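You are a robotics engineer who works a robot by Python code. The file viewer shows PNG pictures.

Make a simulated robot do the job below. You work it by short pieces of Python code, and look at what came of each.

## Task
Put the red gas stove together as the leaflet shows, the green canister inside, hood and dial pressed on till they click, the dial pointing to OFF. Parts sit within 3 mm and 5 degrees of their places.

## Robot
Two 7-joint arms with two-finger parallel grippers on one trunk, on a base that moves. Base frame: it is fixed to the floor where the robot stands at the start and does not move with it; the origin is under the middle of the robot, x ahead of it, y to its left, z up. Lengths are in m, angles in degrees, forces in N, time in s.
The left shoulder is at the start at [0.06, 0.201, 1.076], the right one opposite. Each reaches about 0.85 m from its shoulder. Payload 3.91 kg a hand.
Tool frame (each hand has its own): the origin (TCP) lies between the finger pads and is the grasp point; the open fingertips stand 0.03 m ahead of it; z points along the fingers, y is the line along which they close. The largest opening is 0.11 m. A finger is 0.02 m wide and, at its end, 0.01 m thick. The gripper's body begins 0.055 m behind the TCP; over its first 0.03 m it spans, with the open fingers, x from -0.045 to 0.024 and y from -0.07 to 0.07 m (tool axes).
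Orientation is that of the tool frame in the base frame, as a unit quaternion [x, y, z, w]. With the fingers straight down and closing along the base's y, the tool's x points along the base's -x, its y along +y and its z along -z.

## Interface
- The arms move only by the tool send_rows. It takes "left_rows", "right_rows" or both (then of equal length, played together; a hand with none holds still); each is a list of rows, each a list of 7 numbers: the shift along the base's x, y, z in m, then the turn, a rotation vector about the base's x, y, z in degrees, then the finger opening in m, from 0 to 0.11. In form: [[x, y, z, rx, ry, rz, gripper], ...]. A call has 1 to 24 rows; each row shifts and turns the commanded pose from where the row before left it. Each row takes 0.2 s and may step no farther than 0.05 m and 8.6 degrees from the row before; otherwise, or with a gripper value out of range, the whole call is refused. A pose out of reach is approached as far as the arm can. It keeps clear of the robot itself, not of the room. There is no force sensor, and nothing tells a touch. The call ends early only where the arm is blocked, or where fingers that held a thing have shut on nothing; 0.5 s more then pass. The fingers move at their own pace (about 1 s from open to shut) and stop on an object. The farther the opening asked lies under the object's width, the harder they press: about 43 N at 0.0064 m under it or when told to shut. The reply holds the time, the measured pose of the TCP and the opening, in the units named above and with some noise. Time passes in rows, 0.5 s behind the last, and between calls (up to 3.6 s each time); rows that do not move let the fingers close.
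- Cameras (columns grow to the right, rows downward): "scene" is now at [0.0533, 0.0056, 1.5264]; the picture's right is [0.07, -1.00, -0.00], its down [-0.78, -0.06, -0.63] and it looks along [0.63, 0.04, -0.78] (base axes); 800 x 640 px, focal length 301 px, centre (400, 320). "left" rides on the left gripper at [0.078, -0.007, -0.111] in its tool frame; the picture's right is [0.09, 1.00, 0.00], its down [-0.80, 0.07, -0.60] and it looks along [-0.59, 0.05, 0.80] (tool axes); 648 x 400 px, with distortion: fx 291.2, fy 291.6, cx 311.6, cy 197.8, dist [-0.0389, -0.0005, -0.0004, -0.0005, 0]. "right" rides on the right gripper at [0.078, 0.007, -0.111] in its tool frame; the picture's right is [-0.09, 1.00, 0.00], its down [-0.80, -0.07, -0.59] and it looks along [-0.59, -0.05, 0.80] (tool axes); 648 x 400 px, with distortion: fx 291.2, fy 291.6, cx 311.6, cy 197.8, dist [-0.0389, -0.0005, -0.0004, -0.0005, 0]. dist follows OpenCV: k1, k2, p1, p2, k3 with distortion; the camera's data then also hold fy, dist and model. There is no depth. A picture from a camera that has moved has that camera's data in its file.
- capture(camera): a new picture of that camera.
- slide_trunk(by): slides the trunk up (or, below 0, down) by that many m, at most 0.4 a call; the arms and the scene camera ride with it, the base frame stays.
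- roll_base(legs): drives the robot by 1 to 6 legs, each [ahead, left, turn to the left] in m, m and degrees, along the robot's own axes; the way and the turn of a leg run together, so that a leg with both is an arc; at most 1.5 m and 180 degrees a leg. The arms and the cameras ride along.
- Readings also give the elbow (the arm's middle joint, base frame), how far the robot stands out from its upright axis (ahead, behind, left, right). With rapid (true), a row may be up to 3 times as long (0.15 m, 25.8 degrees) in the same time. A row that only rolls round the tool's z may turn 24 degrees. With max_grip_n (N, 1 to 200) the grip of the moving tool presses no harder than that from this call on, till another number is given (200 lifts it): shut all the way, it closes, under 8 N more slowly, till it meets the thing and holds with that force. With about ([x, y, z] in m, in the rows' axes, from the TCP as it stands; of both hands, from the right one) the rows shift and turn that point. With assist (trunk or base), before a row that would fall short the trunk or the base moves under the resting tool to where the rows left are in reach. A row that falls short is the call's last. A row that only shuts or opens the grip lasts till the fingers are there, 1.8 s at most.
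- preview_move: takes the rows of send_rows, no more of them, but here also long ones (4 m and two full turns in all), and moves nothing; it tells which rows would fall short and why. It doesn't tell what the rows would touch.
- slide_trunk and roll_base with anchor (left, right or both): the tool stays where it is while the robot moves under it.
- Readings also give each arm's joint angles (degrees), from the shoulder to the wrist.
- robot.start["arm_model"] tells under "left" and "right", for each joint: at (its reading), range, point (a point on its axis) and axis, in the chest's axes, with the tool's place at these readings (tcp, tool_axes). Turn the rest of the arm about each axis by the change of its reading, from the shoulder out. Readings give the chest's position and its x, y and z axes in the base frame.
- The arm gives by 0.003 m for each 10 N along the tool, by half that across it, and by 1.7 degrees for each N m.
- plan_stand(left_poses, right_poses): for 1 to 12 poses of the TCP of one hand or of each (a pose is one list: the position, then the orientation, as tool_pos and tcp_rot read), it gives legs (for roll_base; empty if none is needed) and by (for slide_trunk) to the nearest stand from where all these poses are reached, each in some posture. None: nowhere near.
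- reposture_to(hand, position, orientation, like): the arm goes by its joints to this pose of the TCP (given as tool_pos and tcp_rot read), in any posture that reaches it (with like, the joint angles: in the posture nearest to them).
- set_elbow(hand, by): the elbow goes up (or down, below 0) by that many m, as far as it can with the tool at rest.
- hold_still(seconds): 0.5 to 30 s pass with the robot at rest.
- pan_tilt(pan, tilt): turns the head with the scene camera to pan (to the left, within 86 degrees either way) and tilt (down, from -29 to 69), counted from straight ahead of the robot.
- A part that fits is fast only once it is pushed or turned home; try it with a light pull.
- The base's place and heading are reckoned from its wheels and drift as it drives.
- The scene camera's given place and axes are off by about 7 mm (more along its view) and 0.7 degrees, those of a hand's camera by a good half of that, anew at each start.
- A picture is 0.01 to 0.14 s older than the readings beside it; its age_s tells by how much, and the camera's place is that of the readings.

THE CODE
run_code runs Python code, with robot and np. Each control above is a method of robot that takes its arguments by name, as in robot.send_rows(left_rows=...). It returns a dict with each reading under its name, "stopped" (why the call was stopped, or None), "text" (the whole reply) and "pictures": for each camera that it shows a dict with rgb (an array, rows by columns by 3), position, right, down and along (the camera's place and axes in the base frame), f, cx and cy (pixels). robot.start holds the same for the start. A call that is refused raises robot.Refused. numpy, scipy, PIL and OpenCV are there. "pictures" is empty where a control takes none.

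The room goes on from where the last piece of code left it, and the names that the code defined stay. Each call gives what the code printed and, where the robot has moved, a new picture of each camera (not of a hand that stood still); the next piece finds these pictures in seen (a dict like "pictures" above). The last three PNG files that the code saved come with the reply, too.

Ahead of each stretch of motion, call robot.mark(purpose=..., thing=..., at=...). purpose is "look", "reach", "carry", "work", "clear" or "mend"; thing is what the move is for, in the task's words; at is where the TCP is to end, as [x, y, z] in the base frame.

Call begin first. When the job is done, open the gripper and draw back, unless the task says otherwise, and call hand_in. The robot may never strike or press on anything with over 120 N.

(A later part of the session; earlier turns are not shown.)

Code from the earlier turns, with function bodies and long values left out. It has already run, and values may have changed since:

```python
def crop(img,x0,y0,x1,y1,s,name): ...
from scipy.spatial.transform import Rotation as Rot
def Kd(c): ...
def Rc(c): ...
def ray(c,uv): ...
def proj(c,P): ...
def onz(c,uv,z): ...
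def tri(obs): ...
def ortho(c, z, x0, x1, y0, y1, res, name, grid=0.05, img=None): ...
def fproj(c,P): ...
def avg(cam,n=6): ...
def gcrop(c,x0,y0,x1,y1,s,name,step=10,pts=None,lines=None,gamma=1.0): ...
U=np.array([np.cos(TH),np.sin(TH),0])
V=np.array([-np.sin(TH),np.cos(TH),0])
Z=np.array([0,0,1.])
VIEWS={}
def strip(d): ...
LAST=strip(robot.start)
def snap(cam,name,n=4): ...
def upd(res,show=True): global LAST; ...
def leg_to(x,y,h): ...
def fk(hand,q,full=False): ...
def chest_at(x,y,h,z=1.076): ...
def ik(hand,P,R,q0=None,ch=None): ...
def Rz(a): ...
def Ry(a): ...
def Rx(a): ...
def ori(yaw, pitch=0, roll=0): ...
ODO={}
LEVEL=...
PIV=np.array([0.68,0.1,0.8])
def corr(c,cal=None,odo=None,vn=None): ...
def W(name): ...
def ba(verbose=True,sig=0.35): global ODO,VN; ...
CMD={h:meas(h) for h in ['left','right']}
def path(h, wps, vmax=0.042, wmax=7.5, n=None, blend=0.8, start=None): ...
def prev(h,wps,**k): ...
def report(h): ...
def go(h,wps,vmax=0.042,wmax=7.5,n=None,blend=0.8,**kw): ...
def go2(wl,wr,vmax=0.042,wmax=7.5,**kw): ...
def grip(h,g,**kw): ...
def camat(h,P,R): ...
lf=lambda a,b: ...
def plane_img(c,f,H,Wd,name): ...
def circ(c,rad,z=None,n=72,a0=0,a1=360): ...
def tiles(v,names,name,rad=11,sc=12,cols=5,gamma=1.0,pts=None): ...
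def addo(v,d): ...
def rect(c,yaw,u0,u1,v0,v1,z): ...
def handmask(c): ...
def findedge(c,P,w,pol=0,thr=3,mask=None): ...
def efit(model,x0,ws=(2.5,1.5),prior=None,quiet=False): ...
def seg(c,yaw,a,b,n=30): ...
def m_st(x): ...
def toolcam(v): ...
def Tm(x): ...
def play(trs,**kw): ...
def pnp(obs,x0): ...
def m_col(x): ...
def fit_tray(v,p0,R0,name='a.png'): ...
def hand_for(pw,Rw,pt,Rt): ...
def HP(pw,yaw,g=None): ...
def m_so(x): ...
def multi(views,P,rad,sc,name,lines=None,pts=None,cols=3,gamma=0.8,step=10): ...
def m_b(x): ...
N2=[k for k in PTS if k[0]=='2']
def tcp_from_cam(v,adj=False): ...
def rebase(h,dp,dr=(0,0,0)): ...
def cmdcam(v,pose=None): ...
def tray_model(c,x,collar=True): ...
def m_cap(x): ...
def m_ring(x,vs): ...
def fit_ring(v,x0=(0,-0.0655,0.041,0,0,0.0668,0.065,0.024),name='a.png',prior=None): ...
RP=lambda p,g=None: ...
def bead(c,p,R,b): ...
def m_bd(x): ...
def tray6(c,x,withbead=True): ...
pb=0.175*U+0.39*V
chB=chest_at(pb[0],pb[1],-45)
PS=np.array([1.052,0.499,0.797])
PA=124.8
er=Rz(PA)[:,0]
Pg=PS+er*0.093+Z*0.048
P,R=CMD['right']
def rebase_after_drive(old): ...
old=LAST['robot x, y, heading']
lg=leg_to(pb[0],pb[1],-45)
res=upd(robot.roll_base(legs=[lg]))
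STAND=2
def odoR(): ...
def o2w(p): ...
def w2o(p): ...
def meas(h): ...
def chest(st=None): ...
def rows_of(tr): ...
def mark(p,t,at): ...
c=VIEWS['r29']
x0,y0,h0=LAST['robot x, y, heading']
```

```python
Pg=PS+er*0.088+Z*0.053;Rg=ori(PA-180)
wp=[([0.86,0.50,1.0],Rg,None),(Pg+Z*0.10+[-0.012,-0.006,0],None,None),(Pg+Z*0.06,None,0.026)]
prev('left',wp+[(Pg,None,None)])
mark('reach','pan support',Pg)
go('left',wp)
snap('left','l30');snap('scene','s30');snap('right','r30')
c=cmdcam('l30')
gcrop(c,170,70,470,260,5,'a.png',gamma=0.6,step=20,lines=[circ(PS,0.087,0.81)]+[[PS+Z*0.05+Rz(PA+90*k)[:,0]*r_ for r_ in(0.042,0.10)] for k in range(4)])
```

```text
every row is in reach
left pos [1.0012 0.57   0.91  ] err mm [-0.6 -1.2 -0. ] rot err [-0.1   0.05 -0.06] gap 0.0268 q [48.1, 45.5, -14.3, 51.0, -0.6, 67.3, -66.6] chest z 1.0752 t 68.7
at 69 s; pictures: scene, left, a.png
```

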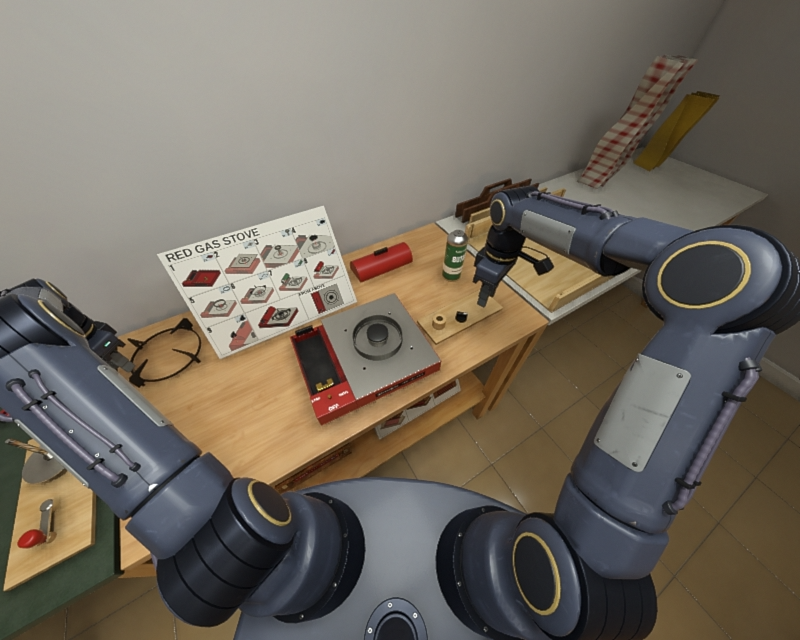

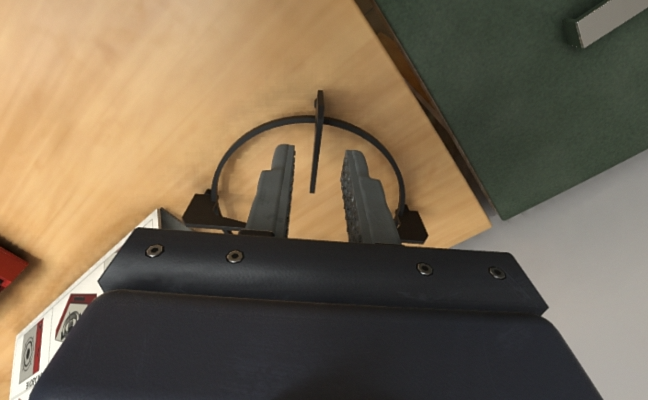

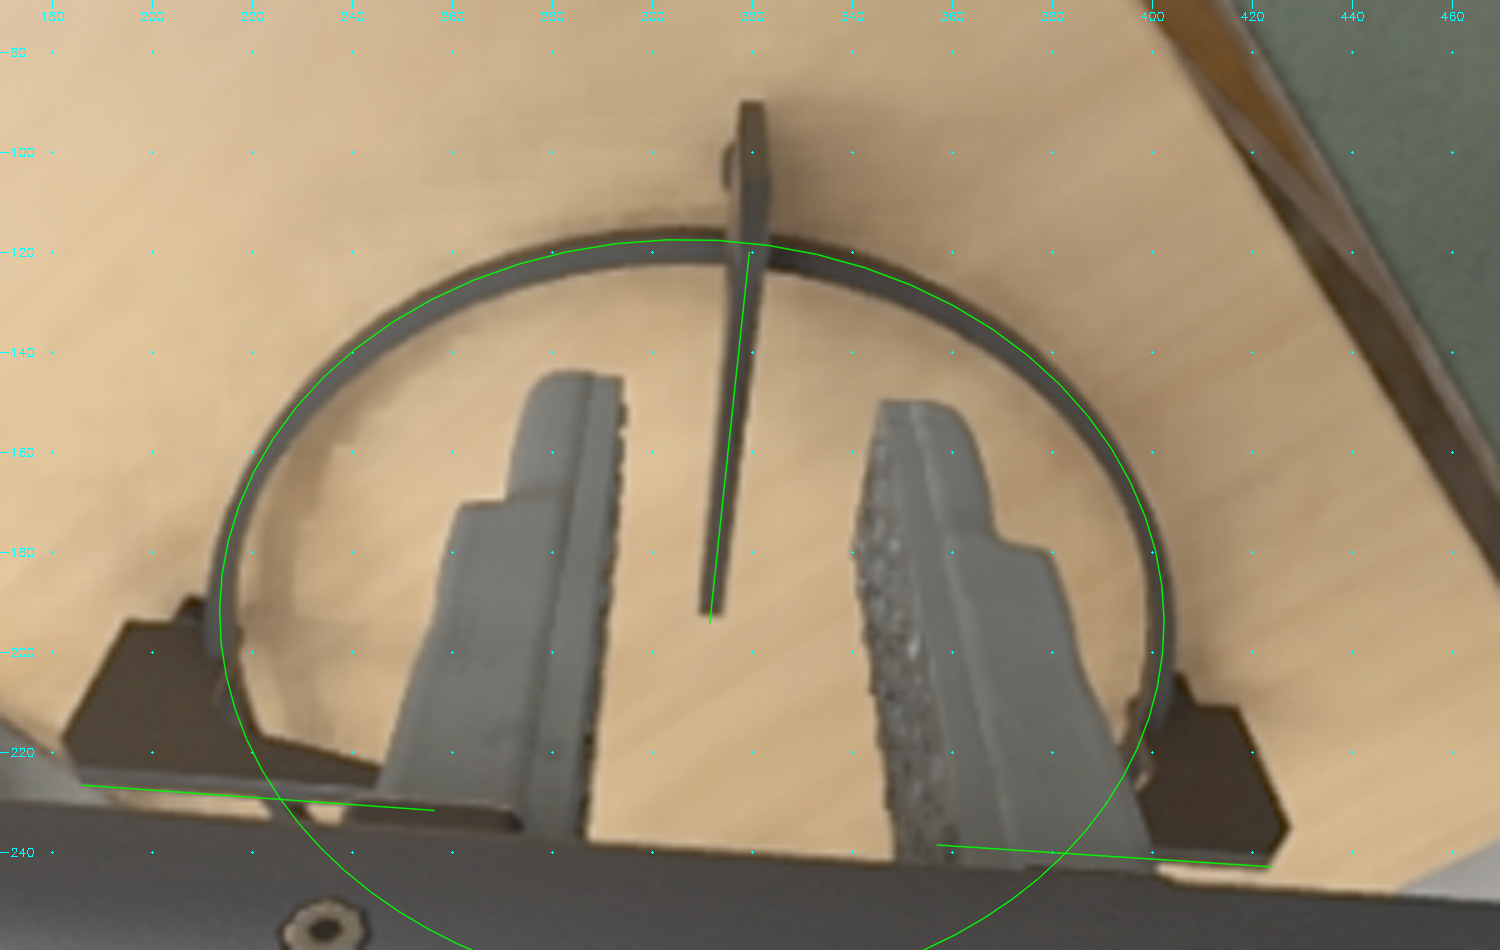

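```python
# shape: rin,rout,zr0,zr1,rtip,ztop,r1,r2,z2,t,zb
SH=np.array([0.0848,0.0885,0.007,0.013,0.0425,0.0485,0.100,0.105,0.042,0.0016,0.007])
def sup_hull_parts(sh):
    rin,rout,zr0,zr1,rtip,ztop,r1,r2,z2,t,zb=sh;parts=[]
    for k in range(4):
        R=Rz(90*k)
        for prof in([(0.08,ztop),(r1,ztop),(r2,z2),(r2,zb),(0.085,zb),(0.080,0.035)],[(rtip,ztop),(0.085,ztop),(0.085,0.034),(rtip,ztop-0.005)]):
            parts.append(np.array([[r_,y,z] for r_,z in prof for y in(-t,t)])@R.T)
    return parts
def sup_edges(c,p,R,sh,fins=(0,1,2,3),ringaz=(-75,75)):
    rin,rout,zr0,zr1,rtip,ztop,r1,r2,z2,t,zb=sh
    q=R.T@(c['position']-p);T=lambda P:np.array(P)@R.T+p;o=[]
    a=np.radians(np.linspace(*ringaz,70));d=np.c_[np.cos(a),np.sin(a)]
    key=('vis',ringaz)
    if key not in c: c[key]=(d@q[:2]>rout,q.copy())
    vis,q=c[key]
    o.append((c,T(np.c_[d*rout,np.where(vis,zr0,zr1)]),0,8));o.append((c,T(np.c_[d*rin,np.where(vis,zr1,zr0)]),0,8))
    for k in fins:
        Rk=Rz(90*k);qq=Rk.T@q
        if abs(qq[1])<0.02:
            for y in(-t,t): o.append((c,T(np.linspace([rtip+0.002,y,ztop],[0.06 if y*qq[1]>0 else 0.1,y,ztop],15)@Rk.T),0,8)) if y*qq[1]<0 else None
            for y in(-t,t): o.append((c,T(np.linspace([r2,y,zb+0.004],[r2,y,zb+0.02],6)@Rk.T),0,8))
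            o.append((c,T(np.linspace([rtip,-t/2,ztop],[rtip,t/2,ztop],4)@Rk.T),0,8));o.append((c,T(np.linspace([r2,-t/2,zb],[r2,t/2,zb],4)@Rk.T),0,8))
            continue
        for A,B,nrm,n in[((0.07,ztop),(r1-0.002,ztop),(0,1),12),((r1+0.001,ztop-0.0013),(r2-0.001,z2+0.0013),(1,0.8),5),((r2,z2-0.003),(r2,zb+0.003),(1,0),16),((r2-0.0015,zb),(0.0995,zb),(0,-1),6)]:
            face=np.dot(nrm,[qq[0]-A[0],qq[2]-A[1]])>0;y=np.sign(qq[1])*t*(-1 if face else 1)
            o.append((c,T(np.linspace([A[0],y,A[1]],[B[0],y,B[1]],n)@Rk.T),0,8))
    return o
c30=cmdcam('l30');c2=W('l2');c29=W('s29')
def m_sup(x):
    p=np.array([x[0],x[1],0.797]);R=Rz(x[2]);sh=x[3:14]
    return sup_edges(c30,p+[0,0,x[14]],R,sh,(0,1,3))+sup_edges(c2,p+x[15:18],R,sh,(2,),(-170,-60))+sup_edges(c2,p+x[15:18],R,sh,(),(75,125))+sup_edges(c29,p+x[18:21],R,sh,(0,2,3),(-180,180))
x=efit(m_sup,[*PS[:2],PA,*SH,0,0,0,0,0,0,0],ws=(3,2,1.2),prior=[.01,.01,3]+[.002]*9+[.0003,.0015]+[.0007]*7)
SH=x[3:14];PS2=np.array([x[0],x[1],0.797+x[14]]);PA2=x[2]
pegs=lambda p,R,z=0:[circ([0.0946,0,z],0.003,n=20)@(R@Rz(90*k)).T+p for k in range(4)]
gcrop(c30,170,70,470,260,5,'a.png',gamma=0.6,step=20,lines=[k[1] for k in sup_edges(c30,PS2,Rz(PA2),SH,(0,1,3))]+pegs(PS2,Rz(PA2)))
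```

```text
fit [  1.0515   0.4995 124.5143   0.084    0.0881   0.0117   0.0165   0.0426   0.0491   0.0989   0.1058   0.0409   0.0019   0.0075   0.0005  -0.0208  -0.0161
   0.0162   0.0012  -0.0012  -0.0023] [(66, 0.01, 0.11), (56, -0.05, 0.11), (15, 0.03, 0.09), (6, -0.11, 0.11), (6, 0.5, 0.5), (4, 0.01, 0.02), (4, 0.4, 0.4), None, (2, 0.07, 0.13), (16, -0.04, 0.06), (6, -0.03, 0.05), None, (1, 0.12, 0.12), (16, 0.02, 0.04), (4, -0.05, 0.05), (53, 0.15, 0.16), (59, -0.09, 0.17), (9, -0.49, 0.55), (3, -0.1, 0.1), (3, 0.27, 0.27), None, (34, -0.31, 0.47), (50, 0.16, 0.16), (62, -0.12, 0.14), (65, 0.12, 0.14), (11, -0.03, 0.06), (5, -0.09, 0.38), (16, -0.18, 0.3), (5, 0.95, 0.95), (12, 0.32, 0.32), (5, 0.11, 0.11), (16, 0.24, 0.24), (6, 0.29, 0.29), (12, -0.18, 0.18), (5, -0.03, 0.03), (16, -0.29, 0.29), (6, -0.41, 0.41)]
at 69 s; pictures: a.png
```

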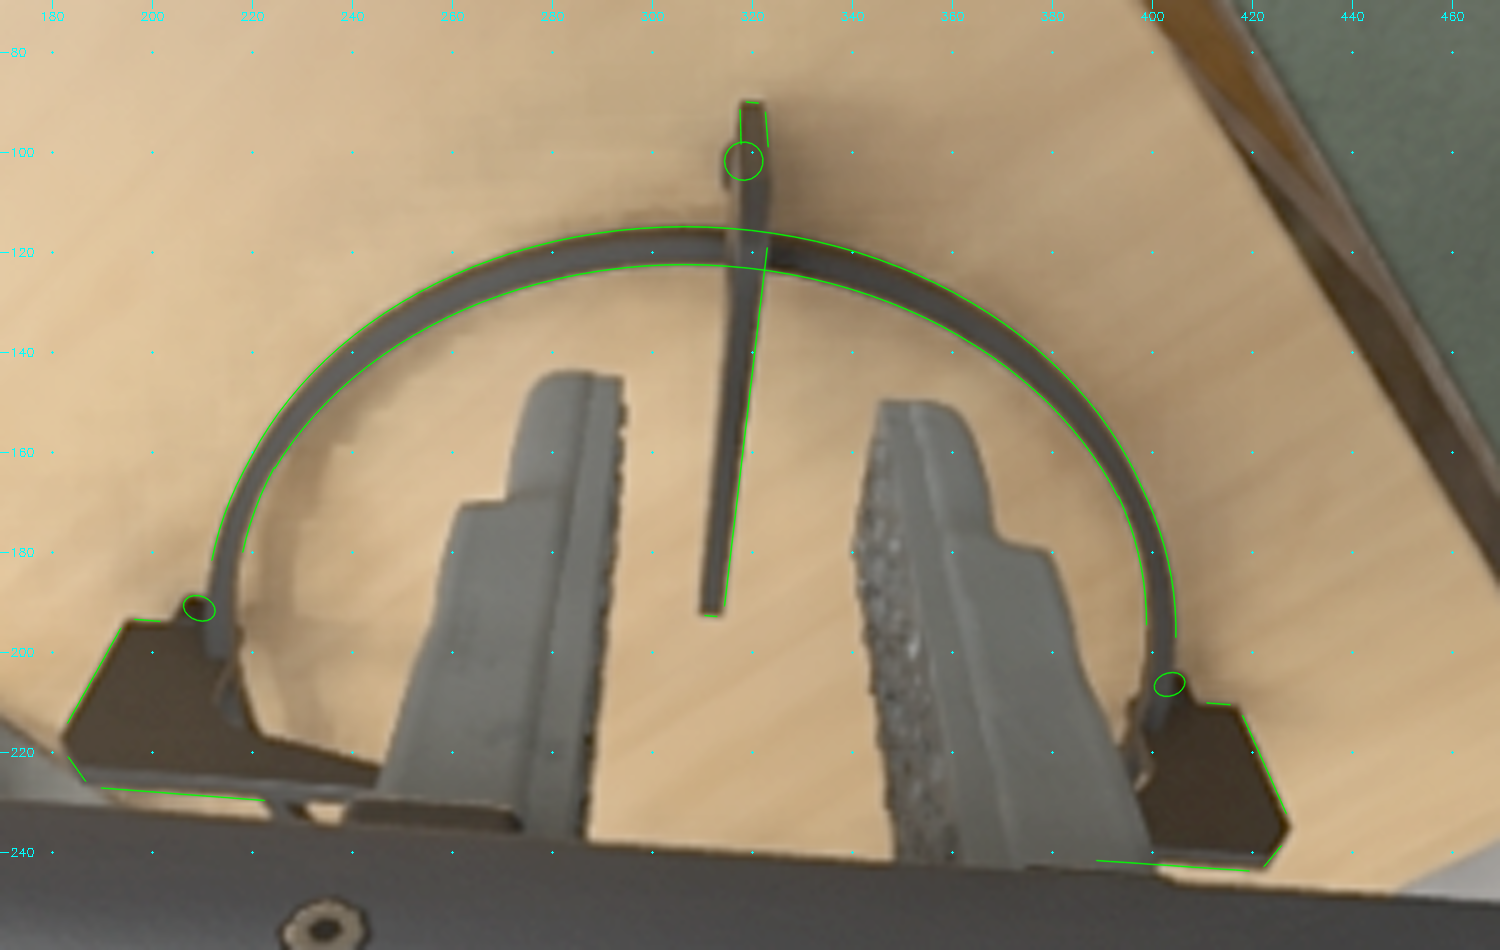

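```python
er=Rz(PA2)[:,0];Pg=PS2+er*0.096+Z*0.0535;Rg=ori(PA2-180,15)
print(ik('left',Pg,Rg),ik('left',[0.621,0.131,0.905],ori(-59.6,15)))
go('left',[(Pg+Z*0.02+er*0.002,Rg,None),(Pg,Rg,0.02)],vmax=0.018,wmax=6)
grip('left',0.0)
snap('left','l31')
mark('carry','pan support',[0.621,0.131,0.905])
go('left',[(Pg+Z*0.02,None,None)],vmax=0.012)
snap('left','l32')
def fit_sup(v,p0,R0,name='a.png'):
    ct=toolcam(v)
    def m(x):
        p,R=Tm(x);return sup_edges(ct,p,R@R0,SH,(1,3),(-80,80))+sup_edges(ct,p,R@R0,SH,(0,),(-80,80))[-4:][:2]+sup_edges(ct,p,R@R0,SH,(0,),(-80,80))[-1:]
    x=efit(m,[*p0,0,0,0],ws=(4,2.5,1.2),prior=[.003,.003,.003,3,3,3]);p,R=Tm(x)
    gcrop(ct,150,60,490,260,4.5,name,step=20,gamma=0.7,lines=[k[1] for k in m(x)]+pegs(p,R@R0))
    return p,R@R0
ps,Rs=fit_sup('l31',Rg.T@(PS2-Pg),Rg.T@Rz(PA2),'b.png');print(Rg.T@(PS2-Pg))
ps,Rs=fit_sup('l32',ps,Rs)
```

```text
(array([ 59.3,  46.9,  -4.4,  58.5,  10.4,  52.9, -79.2]), 0.0) (array([-38.4,  37.7, -29.5, 120. ,  -6.6,  16. ,   5.2]), 0.1)
left pos [0.9983 0.5771 0.8513] err mm [ 1.2 -1.5  0.3] rot err [-0.03  0.03  0.27] gap 0.0197 q [59.3, 46.7, -4.5, 59.0, 10.8, 52.6, -79.3] chest z 1.0752 t 70.2
left pos [0.9984 0.5774 0.8522] err mm [ 1.3 -1.2  1.2] rot err [-0.21  0.11 -0.02] gap 0.0038 q [59.3, 46.6, -4.5, 58.9, 10.7, 52.8, -79.3] chest z 1.0752 t 71.0
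left pos [0.9991 0.5768 0.8723] err mm [ 2.  -1.8  1.3] rot err [0.22 0.3  0.41] gap 0.0038 q [58.6, 44.6, -5.0, 59.0, 10.1, 54.8, -78.2] chest z 1.0752 t 72.0
fit [-0.0789 -0.0001  0.076  -0.1086 -0.1054  0.254 ] [(60, 0.15, 0.2), (50, -0.26, 0.36), None, None, (4, -0.11, 0.11), (6, -0.1, 0.1), None, None, (3, -0.06, 0.06), (6, 0.09, 0.09), (6, 0.02, 0.04), (4, -0.06, 0.1), (4, 0.04, 0.04)]
[-0.0789 -0.      0.0765]
fit [-0.0789  0.      0.0759  0.0616 -0.065  -0.0529] [(58, 0.16, 0.21), (50, -0.18, 0.3), None, None, (4, -0.07, 0.07), (6, -0.08, 0.08), None, None, (3, -0.04, 0.04), (6, 0.07, 0.07), (6, -0.05, 0.09), (5, 0.12, 0.12), (4, 0.06, 0.06)]
at 72 s; pictures: scene, left, b.png, a.png
```

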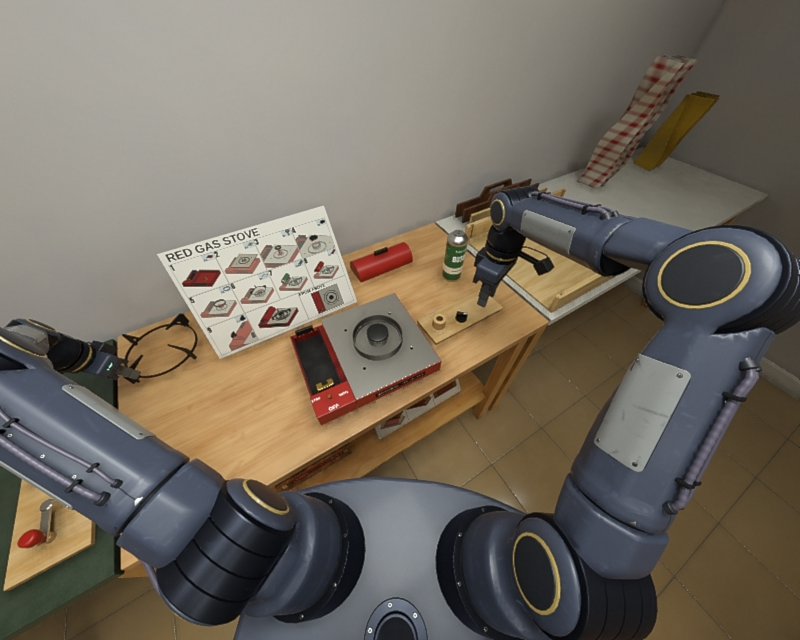

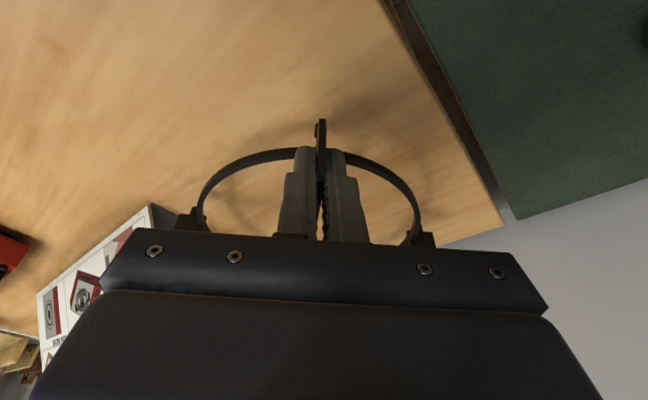

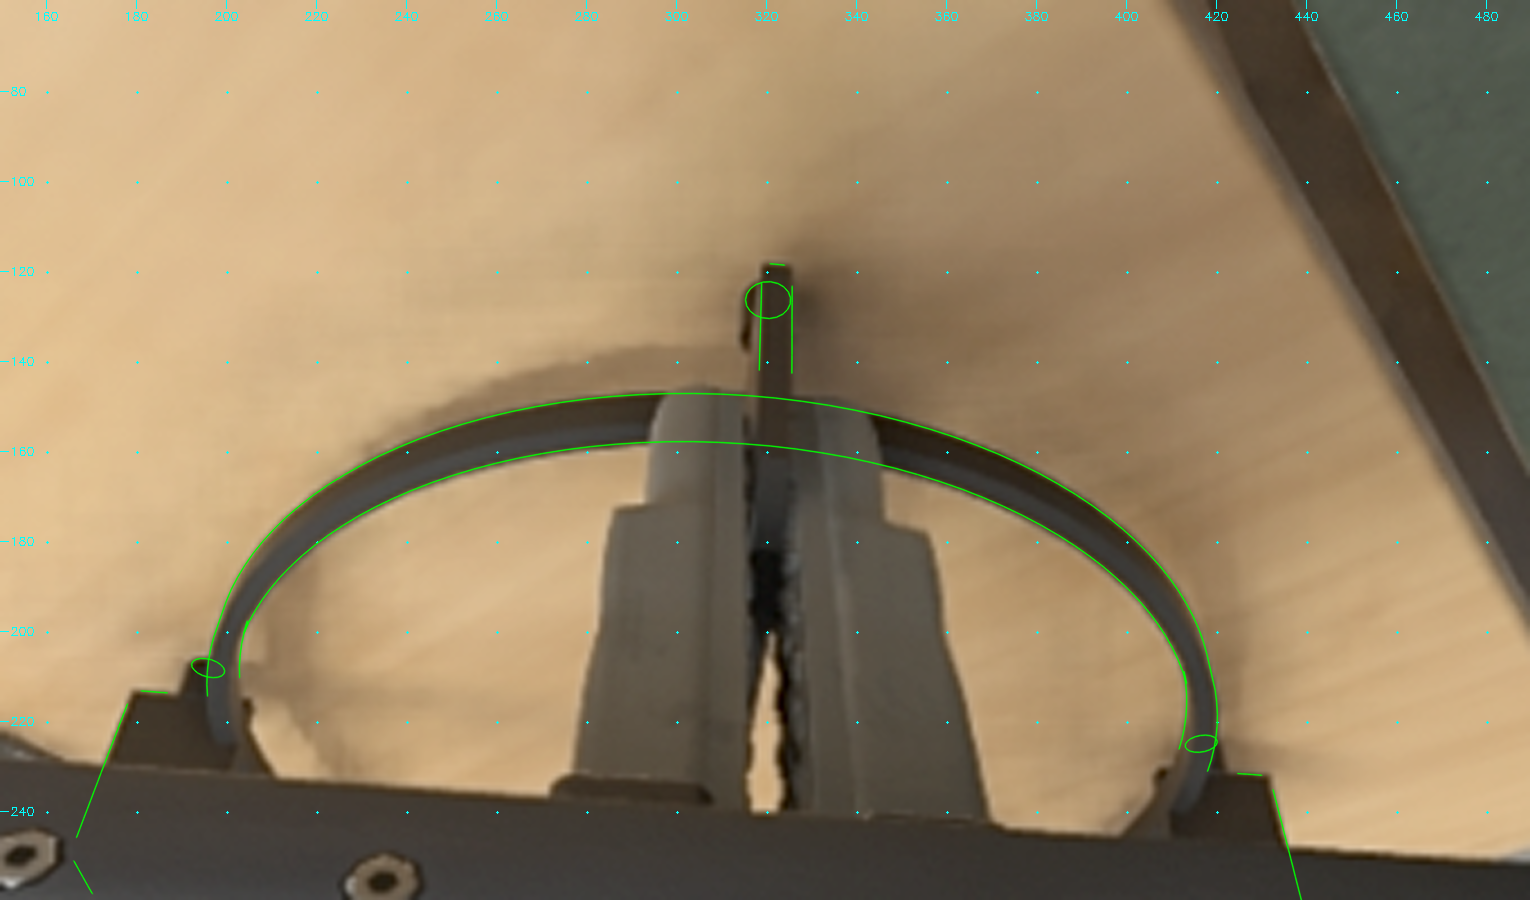

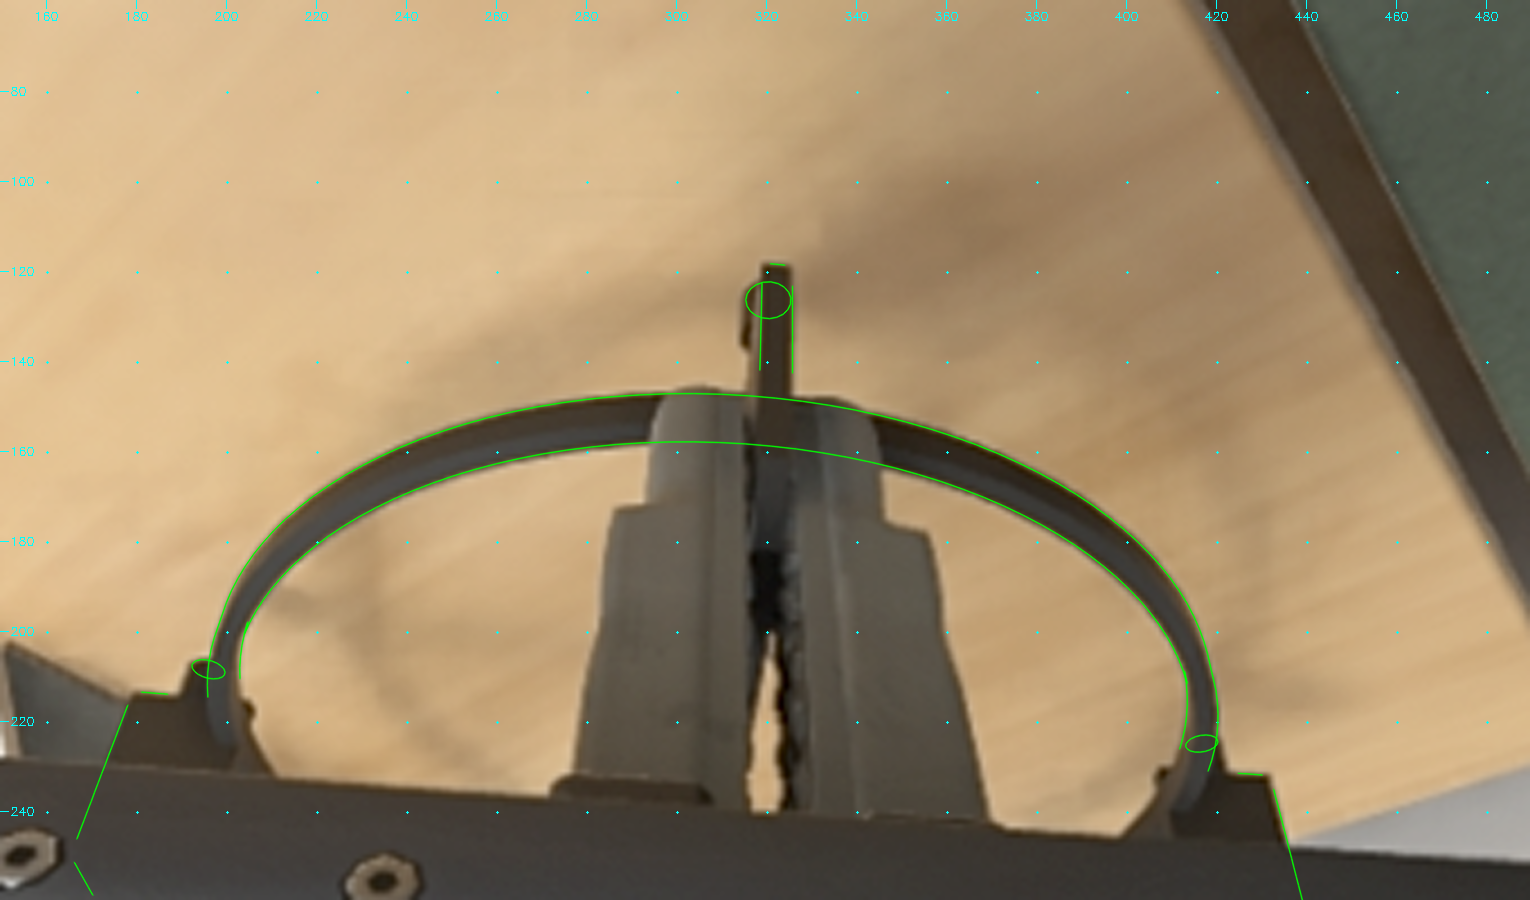

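```python
SY=-14.65;SC=np.array([0.6701,0.0482,0.8584])
def SP(pw,az,g=None): return (*hand_for(pw,Rz(az),ps,Rs),g)
AZ=SY+135
wp=[SP([1.03,0.512,0.845],PA2),SP([0.84,0.545,0.87],PA2),SP([0.735,0.39,0.915],123),SP([0.672,0.058,0.915],AZ),SP([SC[0],SC[1],0.895],AZ),SP([SC[0],SC[1],0.866],AZ)]
prev('left',wp)
go('left',wp,vmax=0.038)
snap('left','l33');snap('scene','s33');snap('right','r33')
def check_sup(v):
    c=cmdcam(v);P,R=CMD['left'];pw=P+R@ps;Rw=R@Rs
    x=efit(lambda x:tray6(c,x,False),[*SC,SY,0,0],ws=(5,3,2,1.2),prior=[.01,.01,.005,1,.15,.15])
    gcrop(c,0,0,648,270,2.5,'a.png',step=0,lines=[k[1] for k in tray6(c,x,False)])
    return x
xt=check_sup('l33')
ps2,Rs2=fit_sup('l33',ps,Rs,'b.png')
gcrop(W('r33'),400,150,560,240,9,'c.png',gamma=0.7)
```

```text
every row is in reach
left pos [0.6216 0.1284 0.9192] err mm [ 0.  -2.3  0. ] rot err [0.3  0.13 0.22] gap 0.0038 q [16.4, 38.5, 39.4, 119.6, -72.7, 44.8, 59.3] chest z 1.0762 t 77.5
fit [  0.671    0.0503   0.8601 -14.8712   0.0738   0.1525] [(21, 0.05, 0.12), (71, -0.06, 0.09), (7, -0.14, 0.14), (65, 0.07, 0.2), (19, 0.07, 0.53), (20, 0.15, 0.41), None, (26, -0.08, 0.27)]
fit [-0.0788 -0.      0.0761  0.0783  0.0456 -0.0491] [(58, 0.19, 0.21), (50, -0.38, 0.41), None, None, (4, -0.13, 0.13), (6, -0.18, 0.18), None, None, (4, -0.01, 0.03), (6, 0.15, 0.15), (6, -0.02, 0.04), (5, 0.17, 0.17), (3, 0.7, 0.7)]
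at 78 s; pictures: scene, left, a.png, b.png, c.png
```

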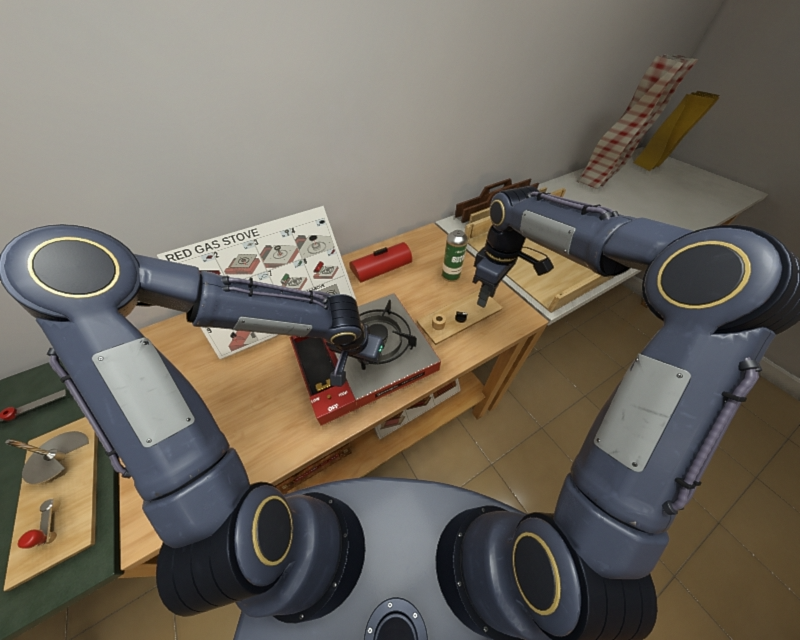

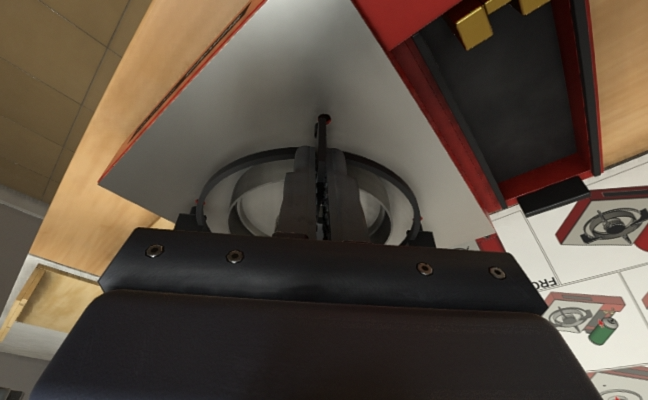

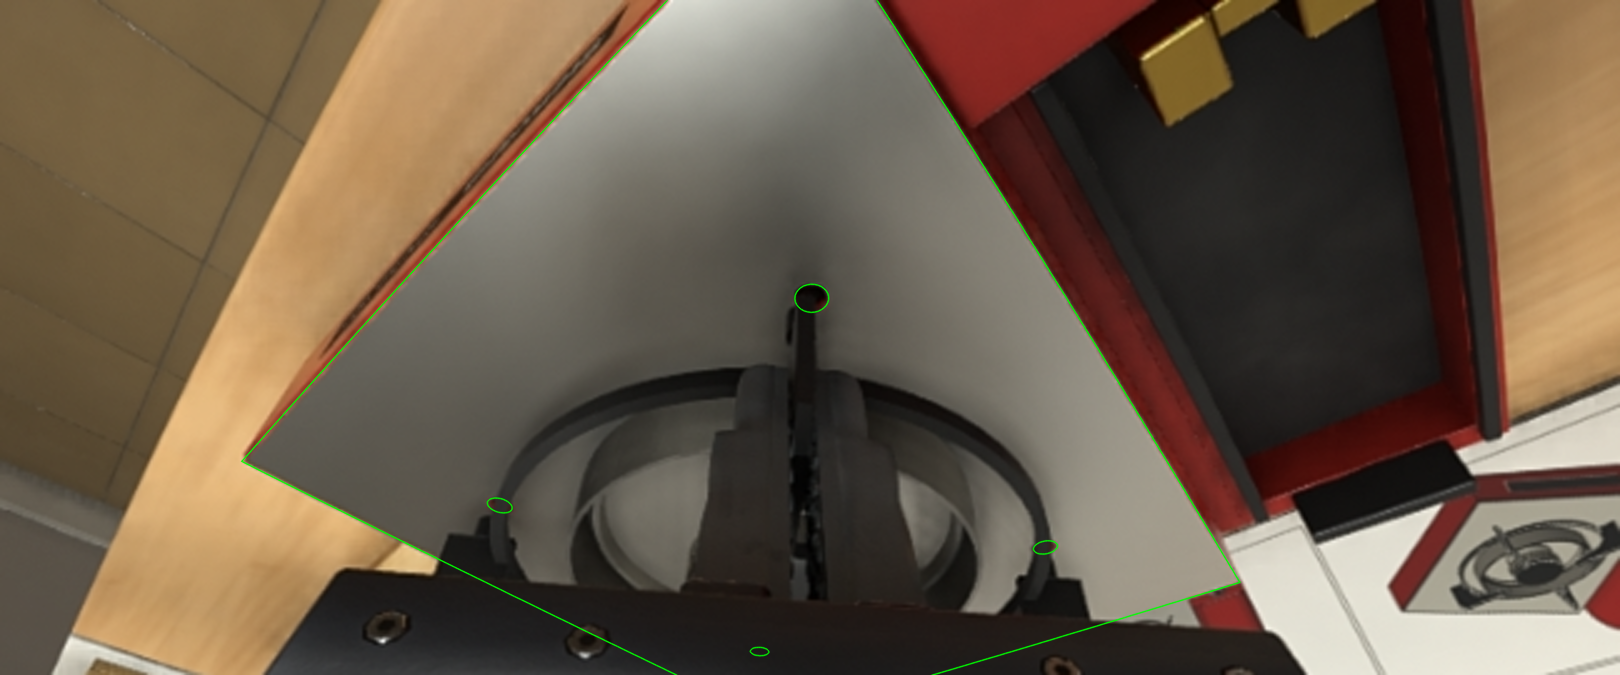

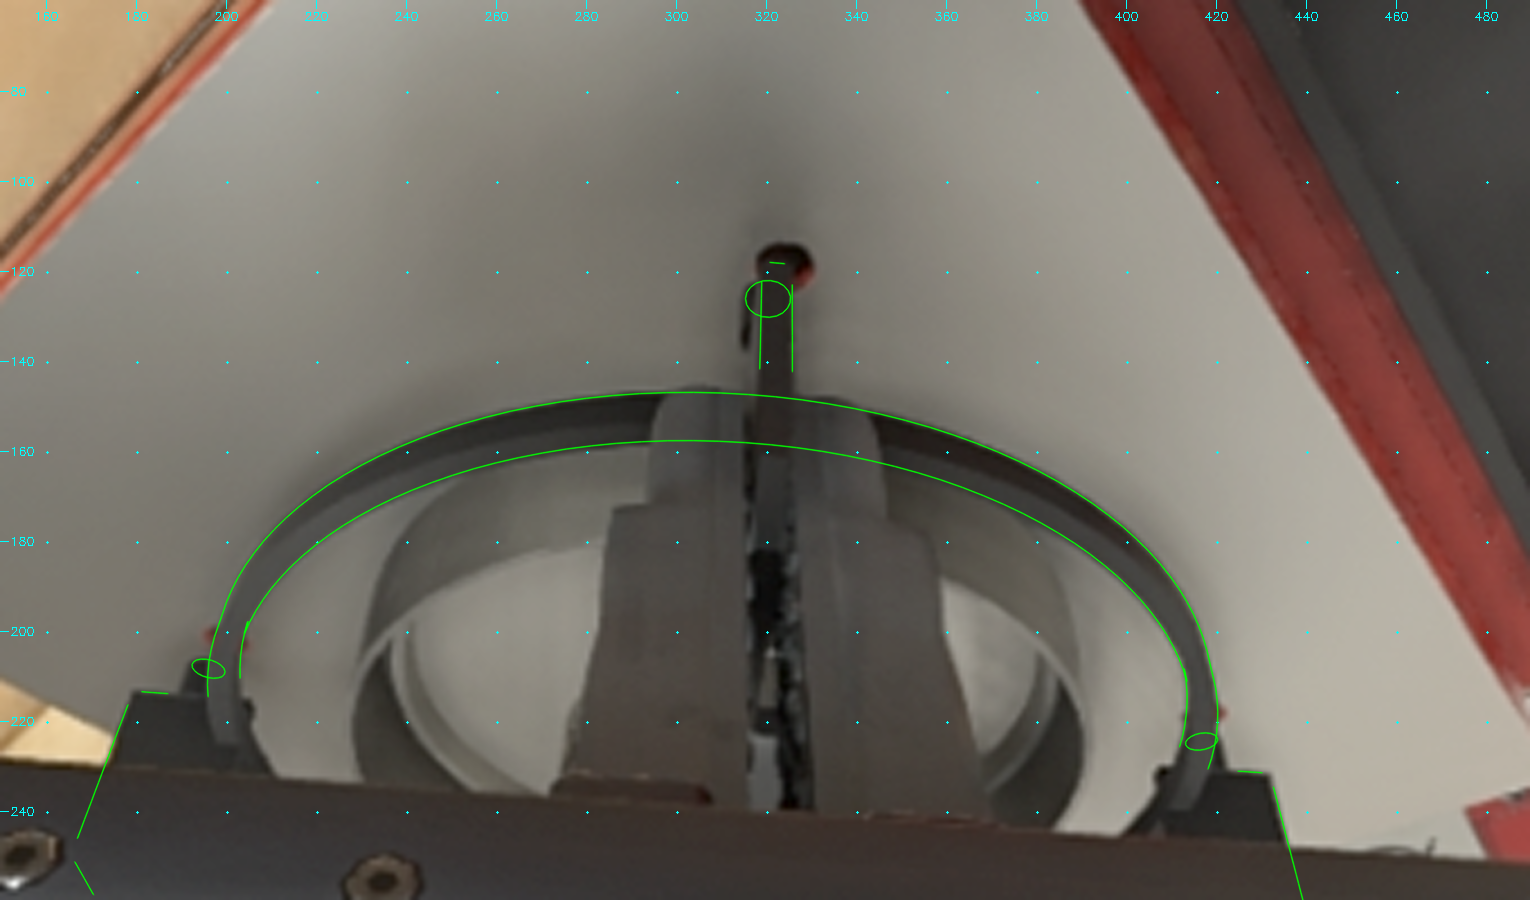

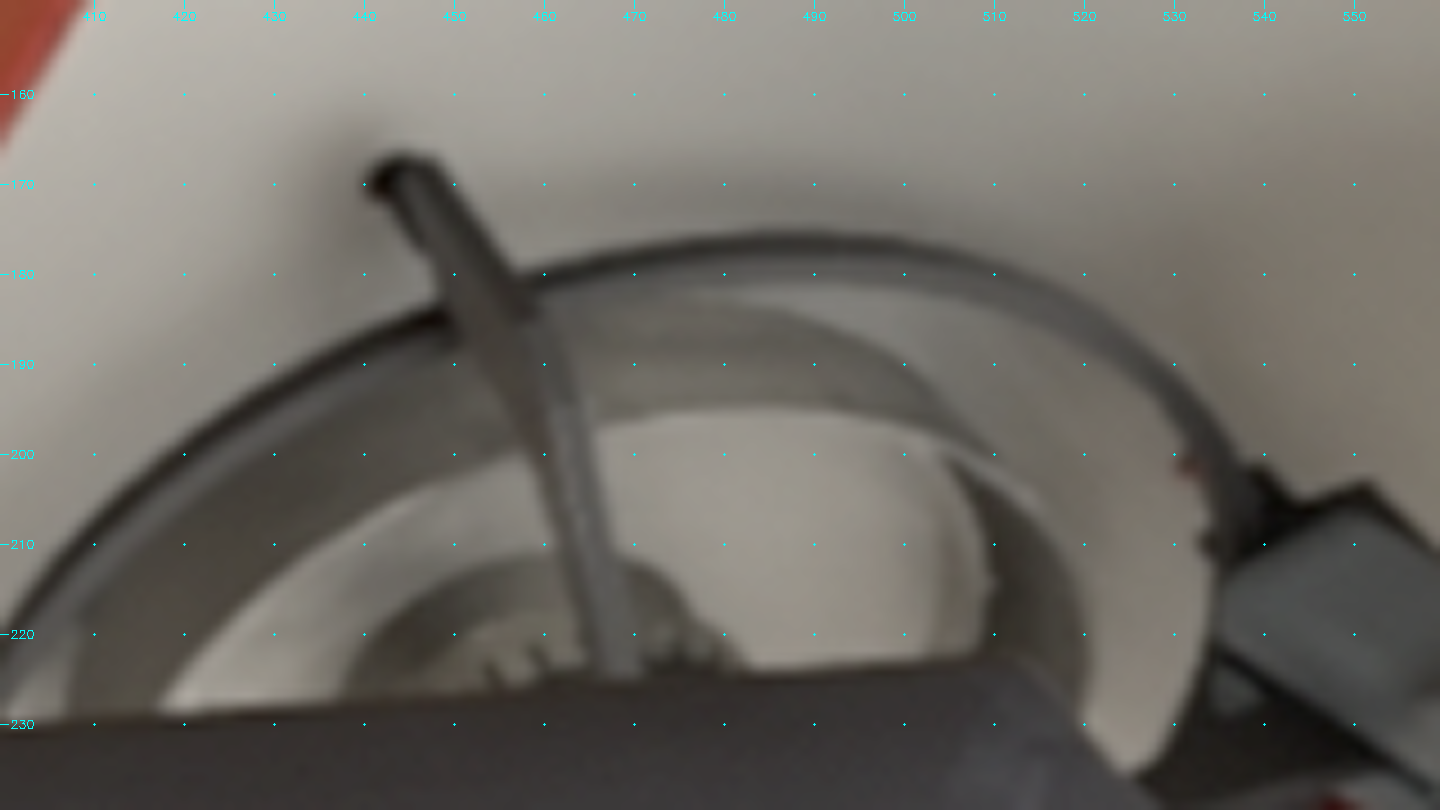

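```python
go('left',[SP([0.6709,0.0502,0.8618],xt[3]+135)],n=2)
snap('left','l34')
xt=check_sup('l34')
c=cmdcam('l34');P,R=CMD['left'];pw=P+R@ps;Rw=R@Rs
gcrop(c,150,60,490,260,4.5,'b.png',step=20,gamma=0.6,lines=pegs(np.r_[pw[:2],xt[2]],Rw))
```

```text
left pos [0.6226 0.1316 0.9166] err mm [-0.  -1.3  1.6] rot err [ 0.21 -0.14 -0.11] gap 0.0038 q [16.7, 38.6, 38.9, 120.0, -73.7, 44.2, 59.2] chest z 1.0763 t 78.3
fit [  0.6707   0.0501   0.8596 -14.566   -0.043    0.2884] [(16, 0.04, 0.07), (72, -0.06, 0.1), (7, -0.22, 0.22), (68, 0.06, 0.19), (17, 0.49, 0.5), (12, 0.01, 0.29), None, (22, 0.22, 0.23)]
at 78 s; pictures: scene, left, a.png, b.png
```

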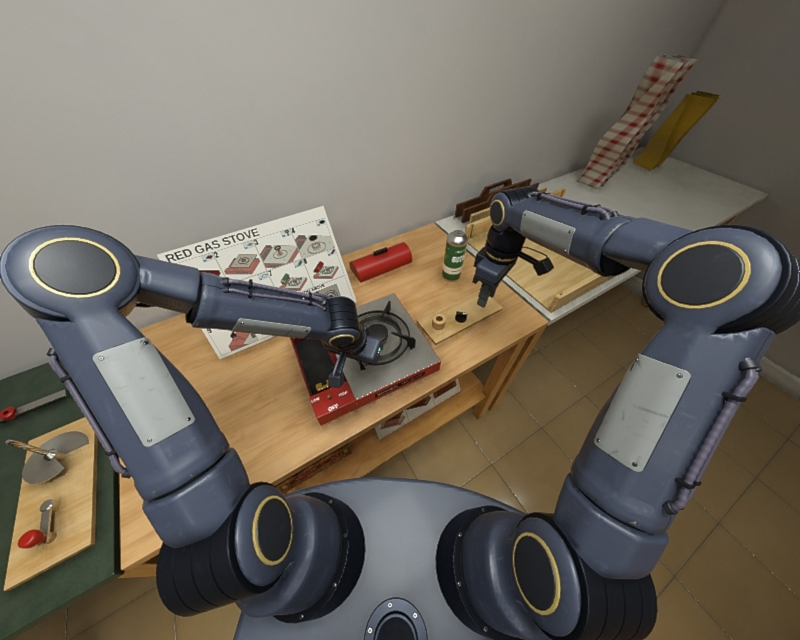

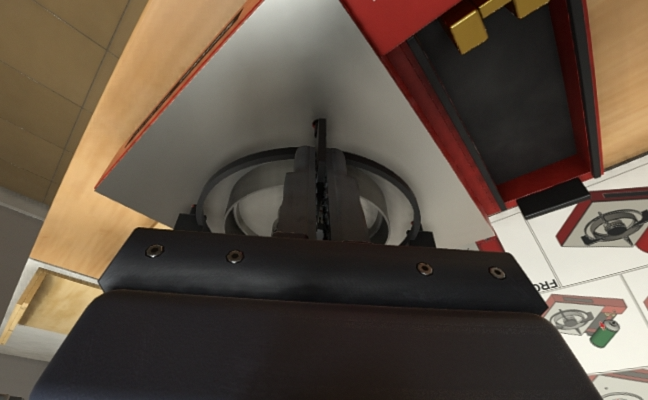

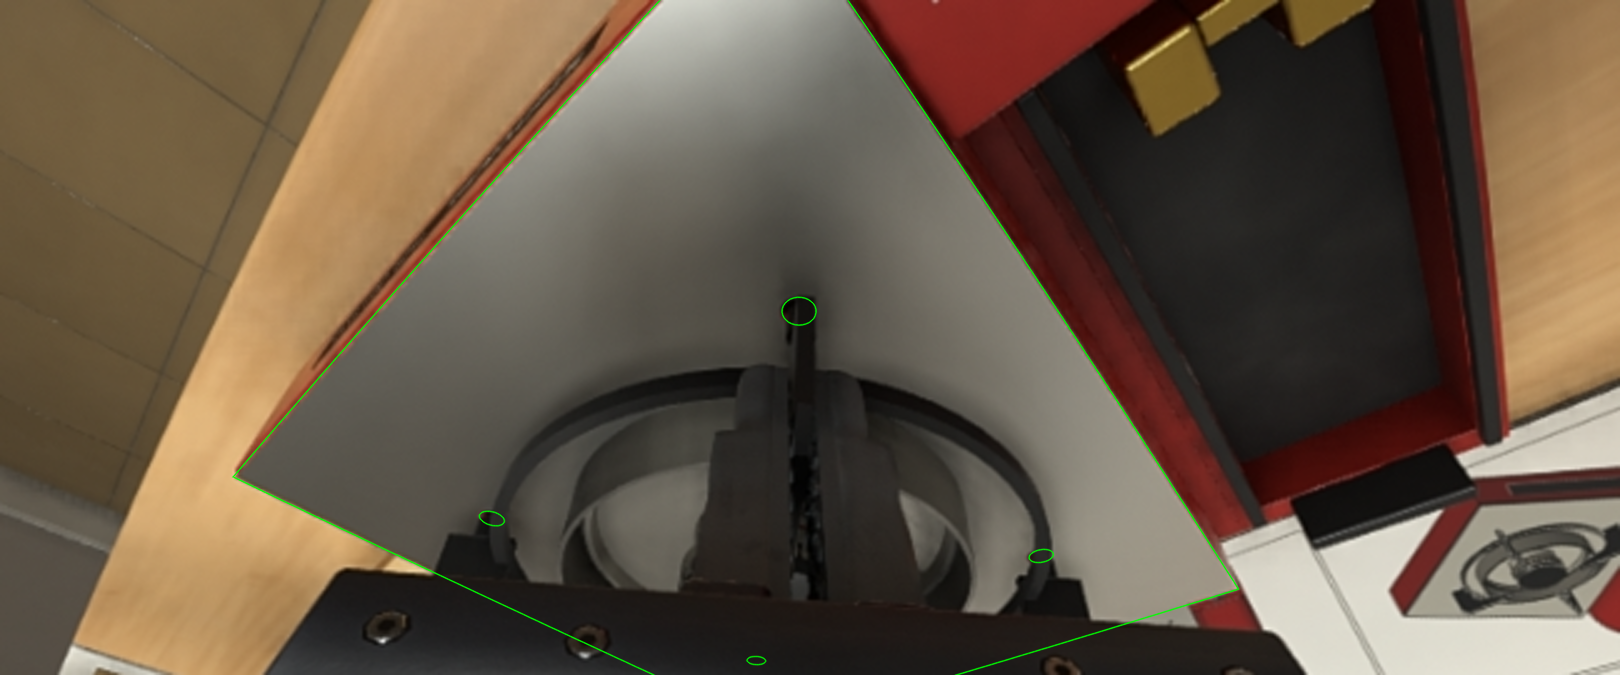

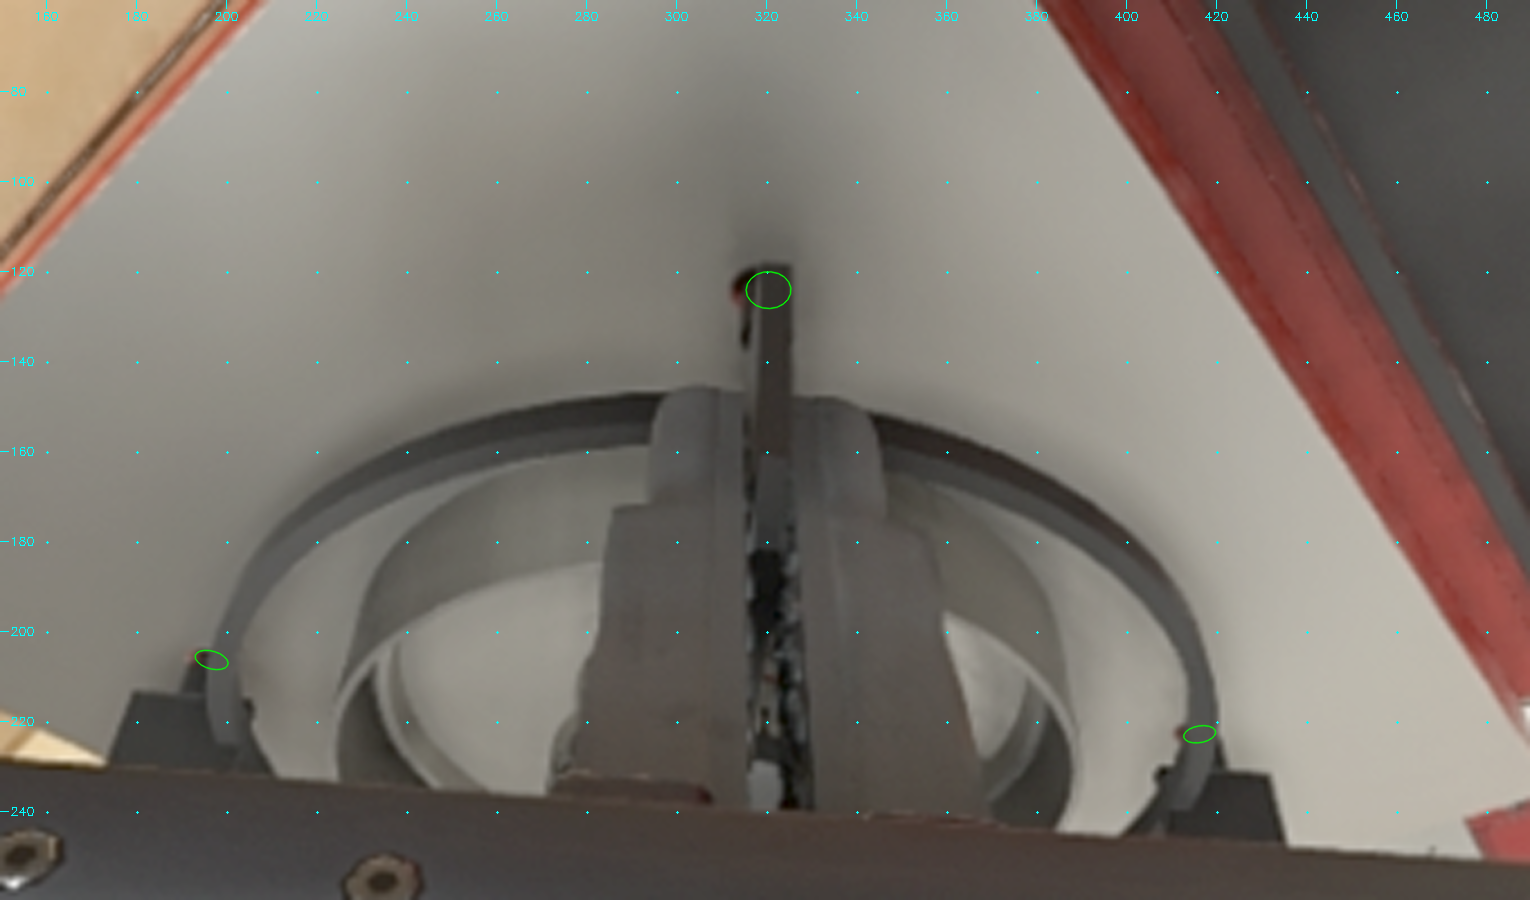

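```python
go('left',[SP([0.6706,0.0500,0.8600],120.35),SP([0.6706,0.0500,0.8505],120.35)],vmax=0.004)
snap('left','l35');snap('right','r35');snap('scene','s35')
xt=check_sup('l35')
ps2,Rs2=fit_sup('l35',ps,Rs,'b.png')
P,R=CMD['left'];print(P+R@ps2,Rot.from_matrix(R@Rs2).as_euler('xyz',degrees=True))
gcrop(W('r35'),400,150,560,240,9,'c.png',gamma=0.7)
```

```text
left pos [0.6231 0.1315 0.9036] err mm [ 1.1 -1.  -0.1] rot err [-0.26 -0.26 -0.25] gap 0.0038 q [16.2, 39.9, 37.2, 120.6, -76.9, 42.5, 62.0] chest z 1.0763 t 79.5
fit [  0.6699   0.0508   0.8572 -14.5424   0.6367   0.8022] [(12, -0.06, 0.16), (74, -0.06, 0.09), None, (68, -0.04, 0.19), (12, -0.86, 0.86), (11, -0.3, 0.3), None, (19, -0.19, 0.38)]
fit [-0.0789  0.0002  0.0763 -0.0181  0.0649 -0.1516] [(60, 0.23, 0.24), (49, -0.31, 0.34), None, None, (4, -0.25, 0.25), (6, -0.04, 0.04), None, None, (4, -0.02, 0.04), (6, 0.08, 0.12), (5, -0.04, 0.04), (5, 0.31, 0.31), (4, -0.02, 0.06)]
[0.6708 0.05   0.8501] [  0.0214  -0.0651 120.5011]
at 80 s; pictures: scene, left, a.png, b.png, c.png
```

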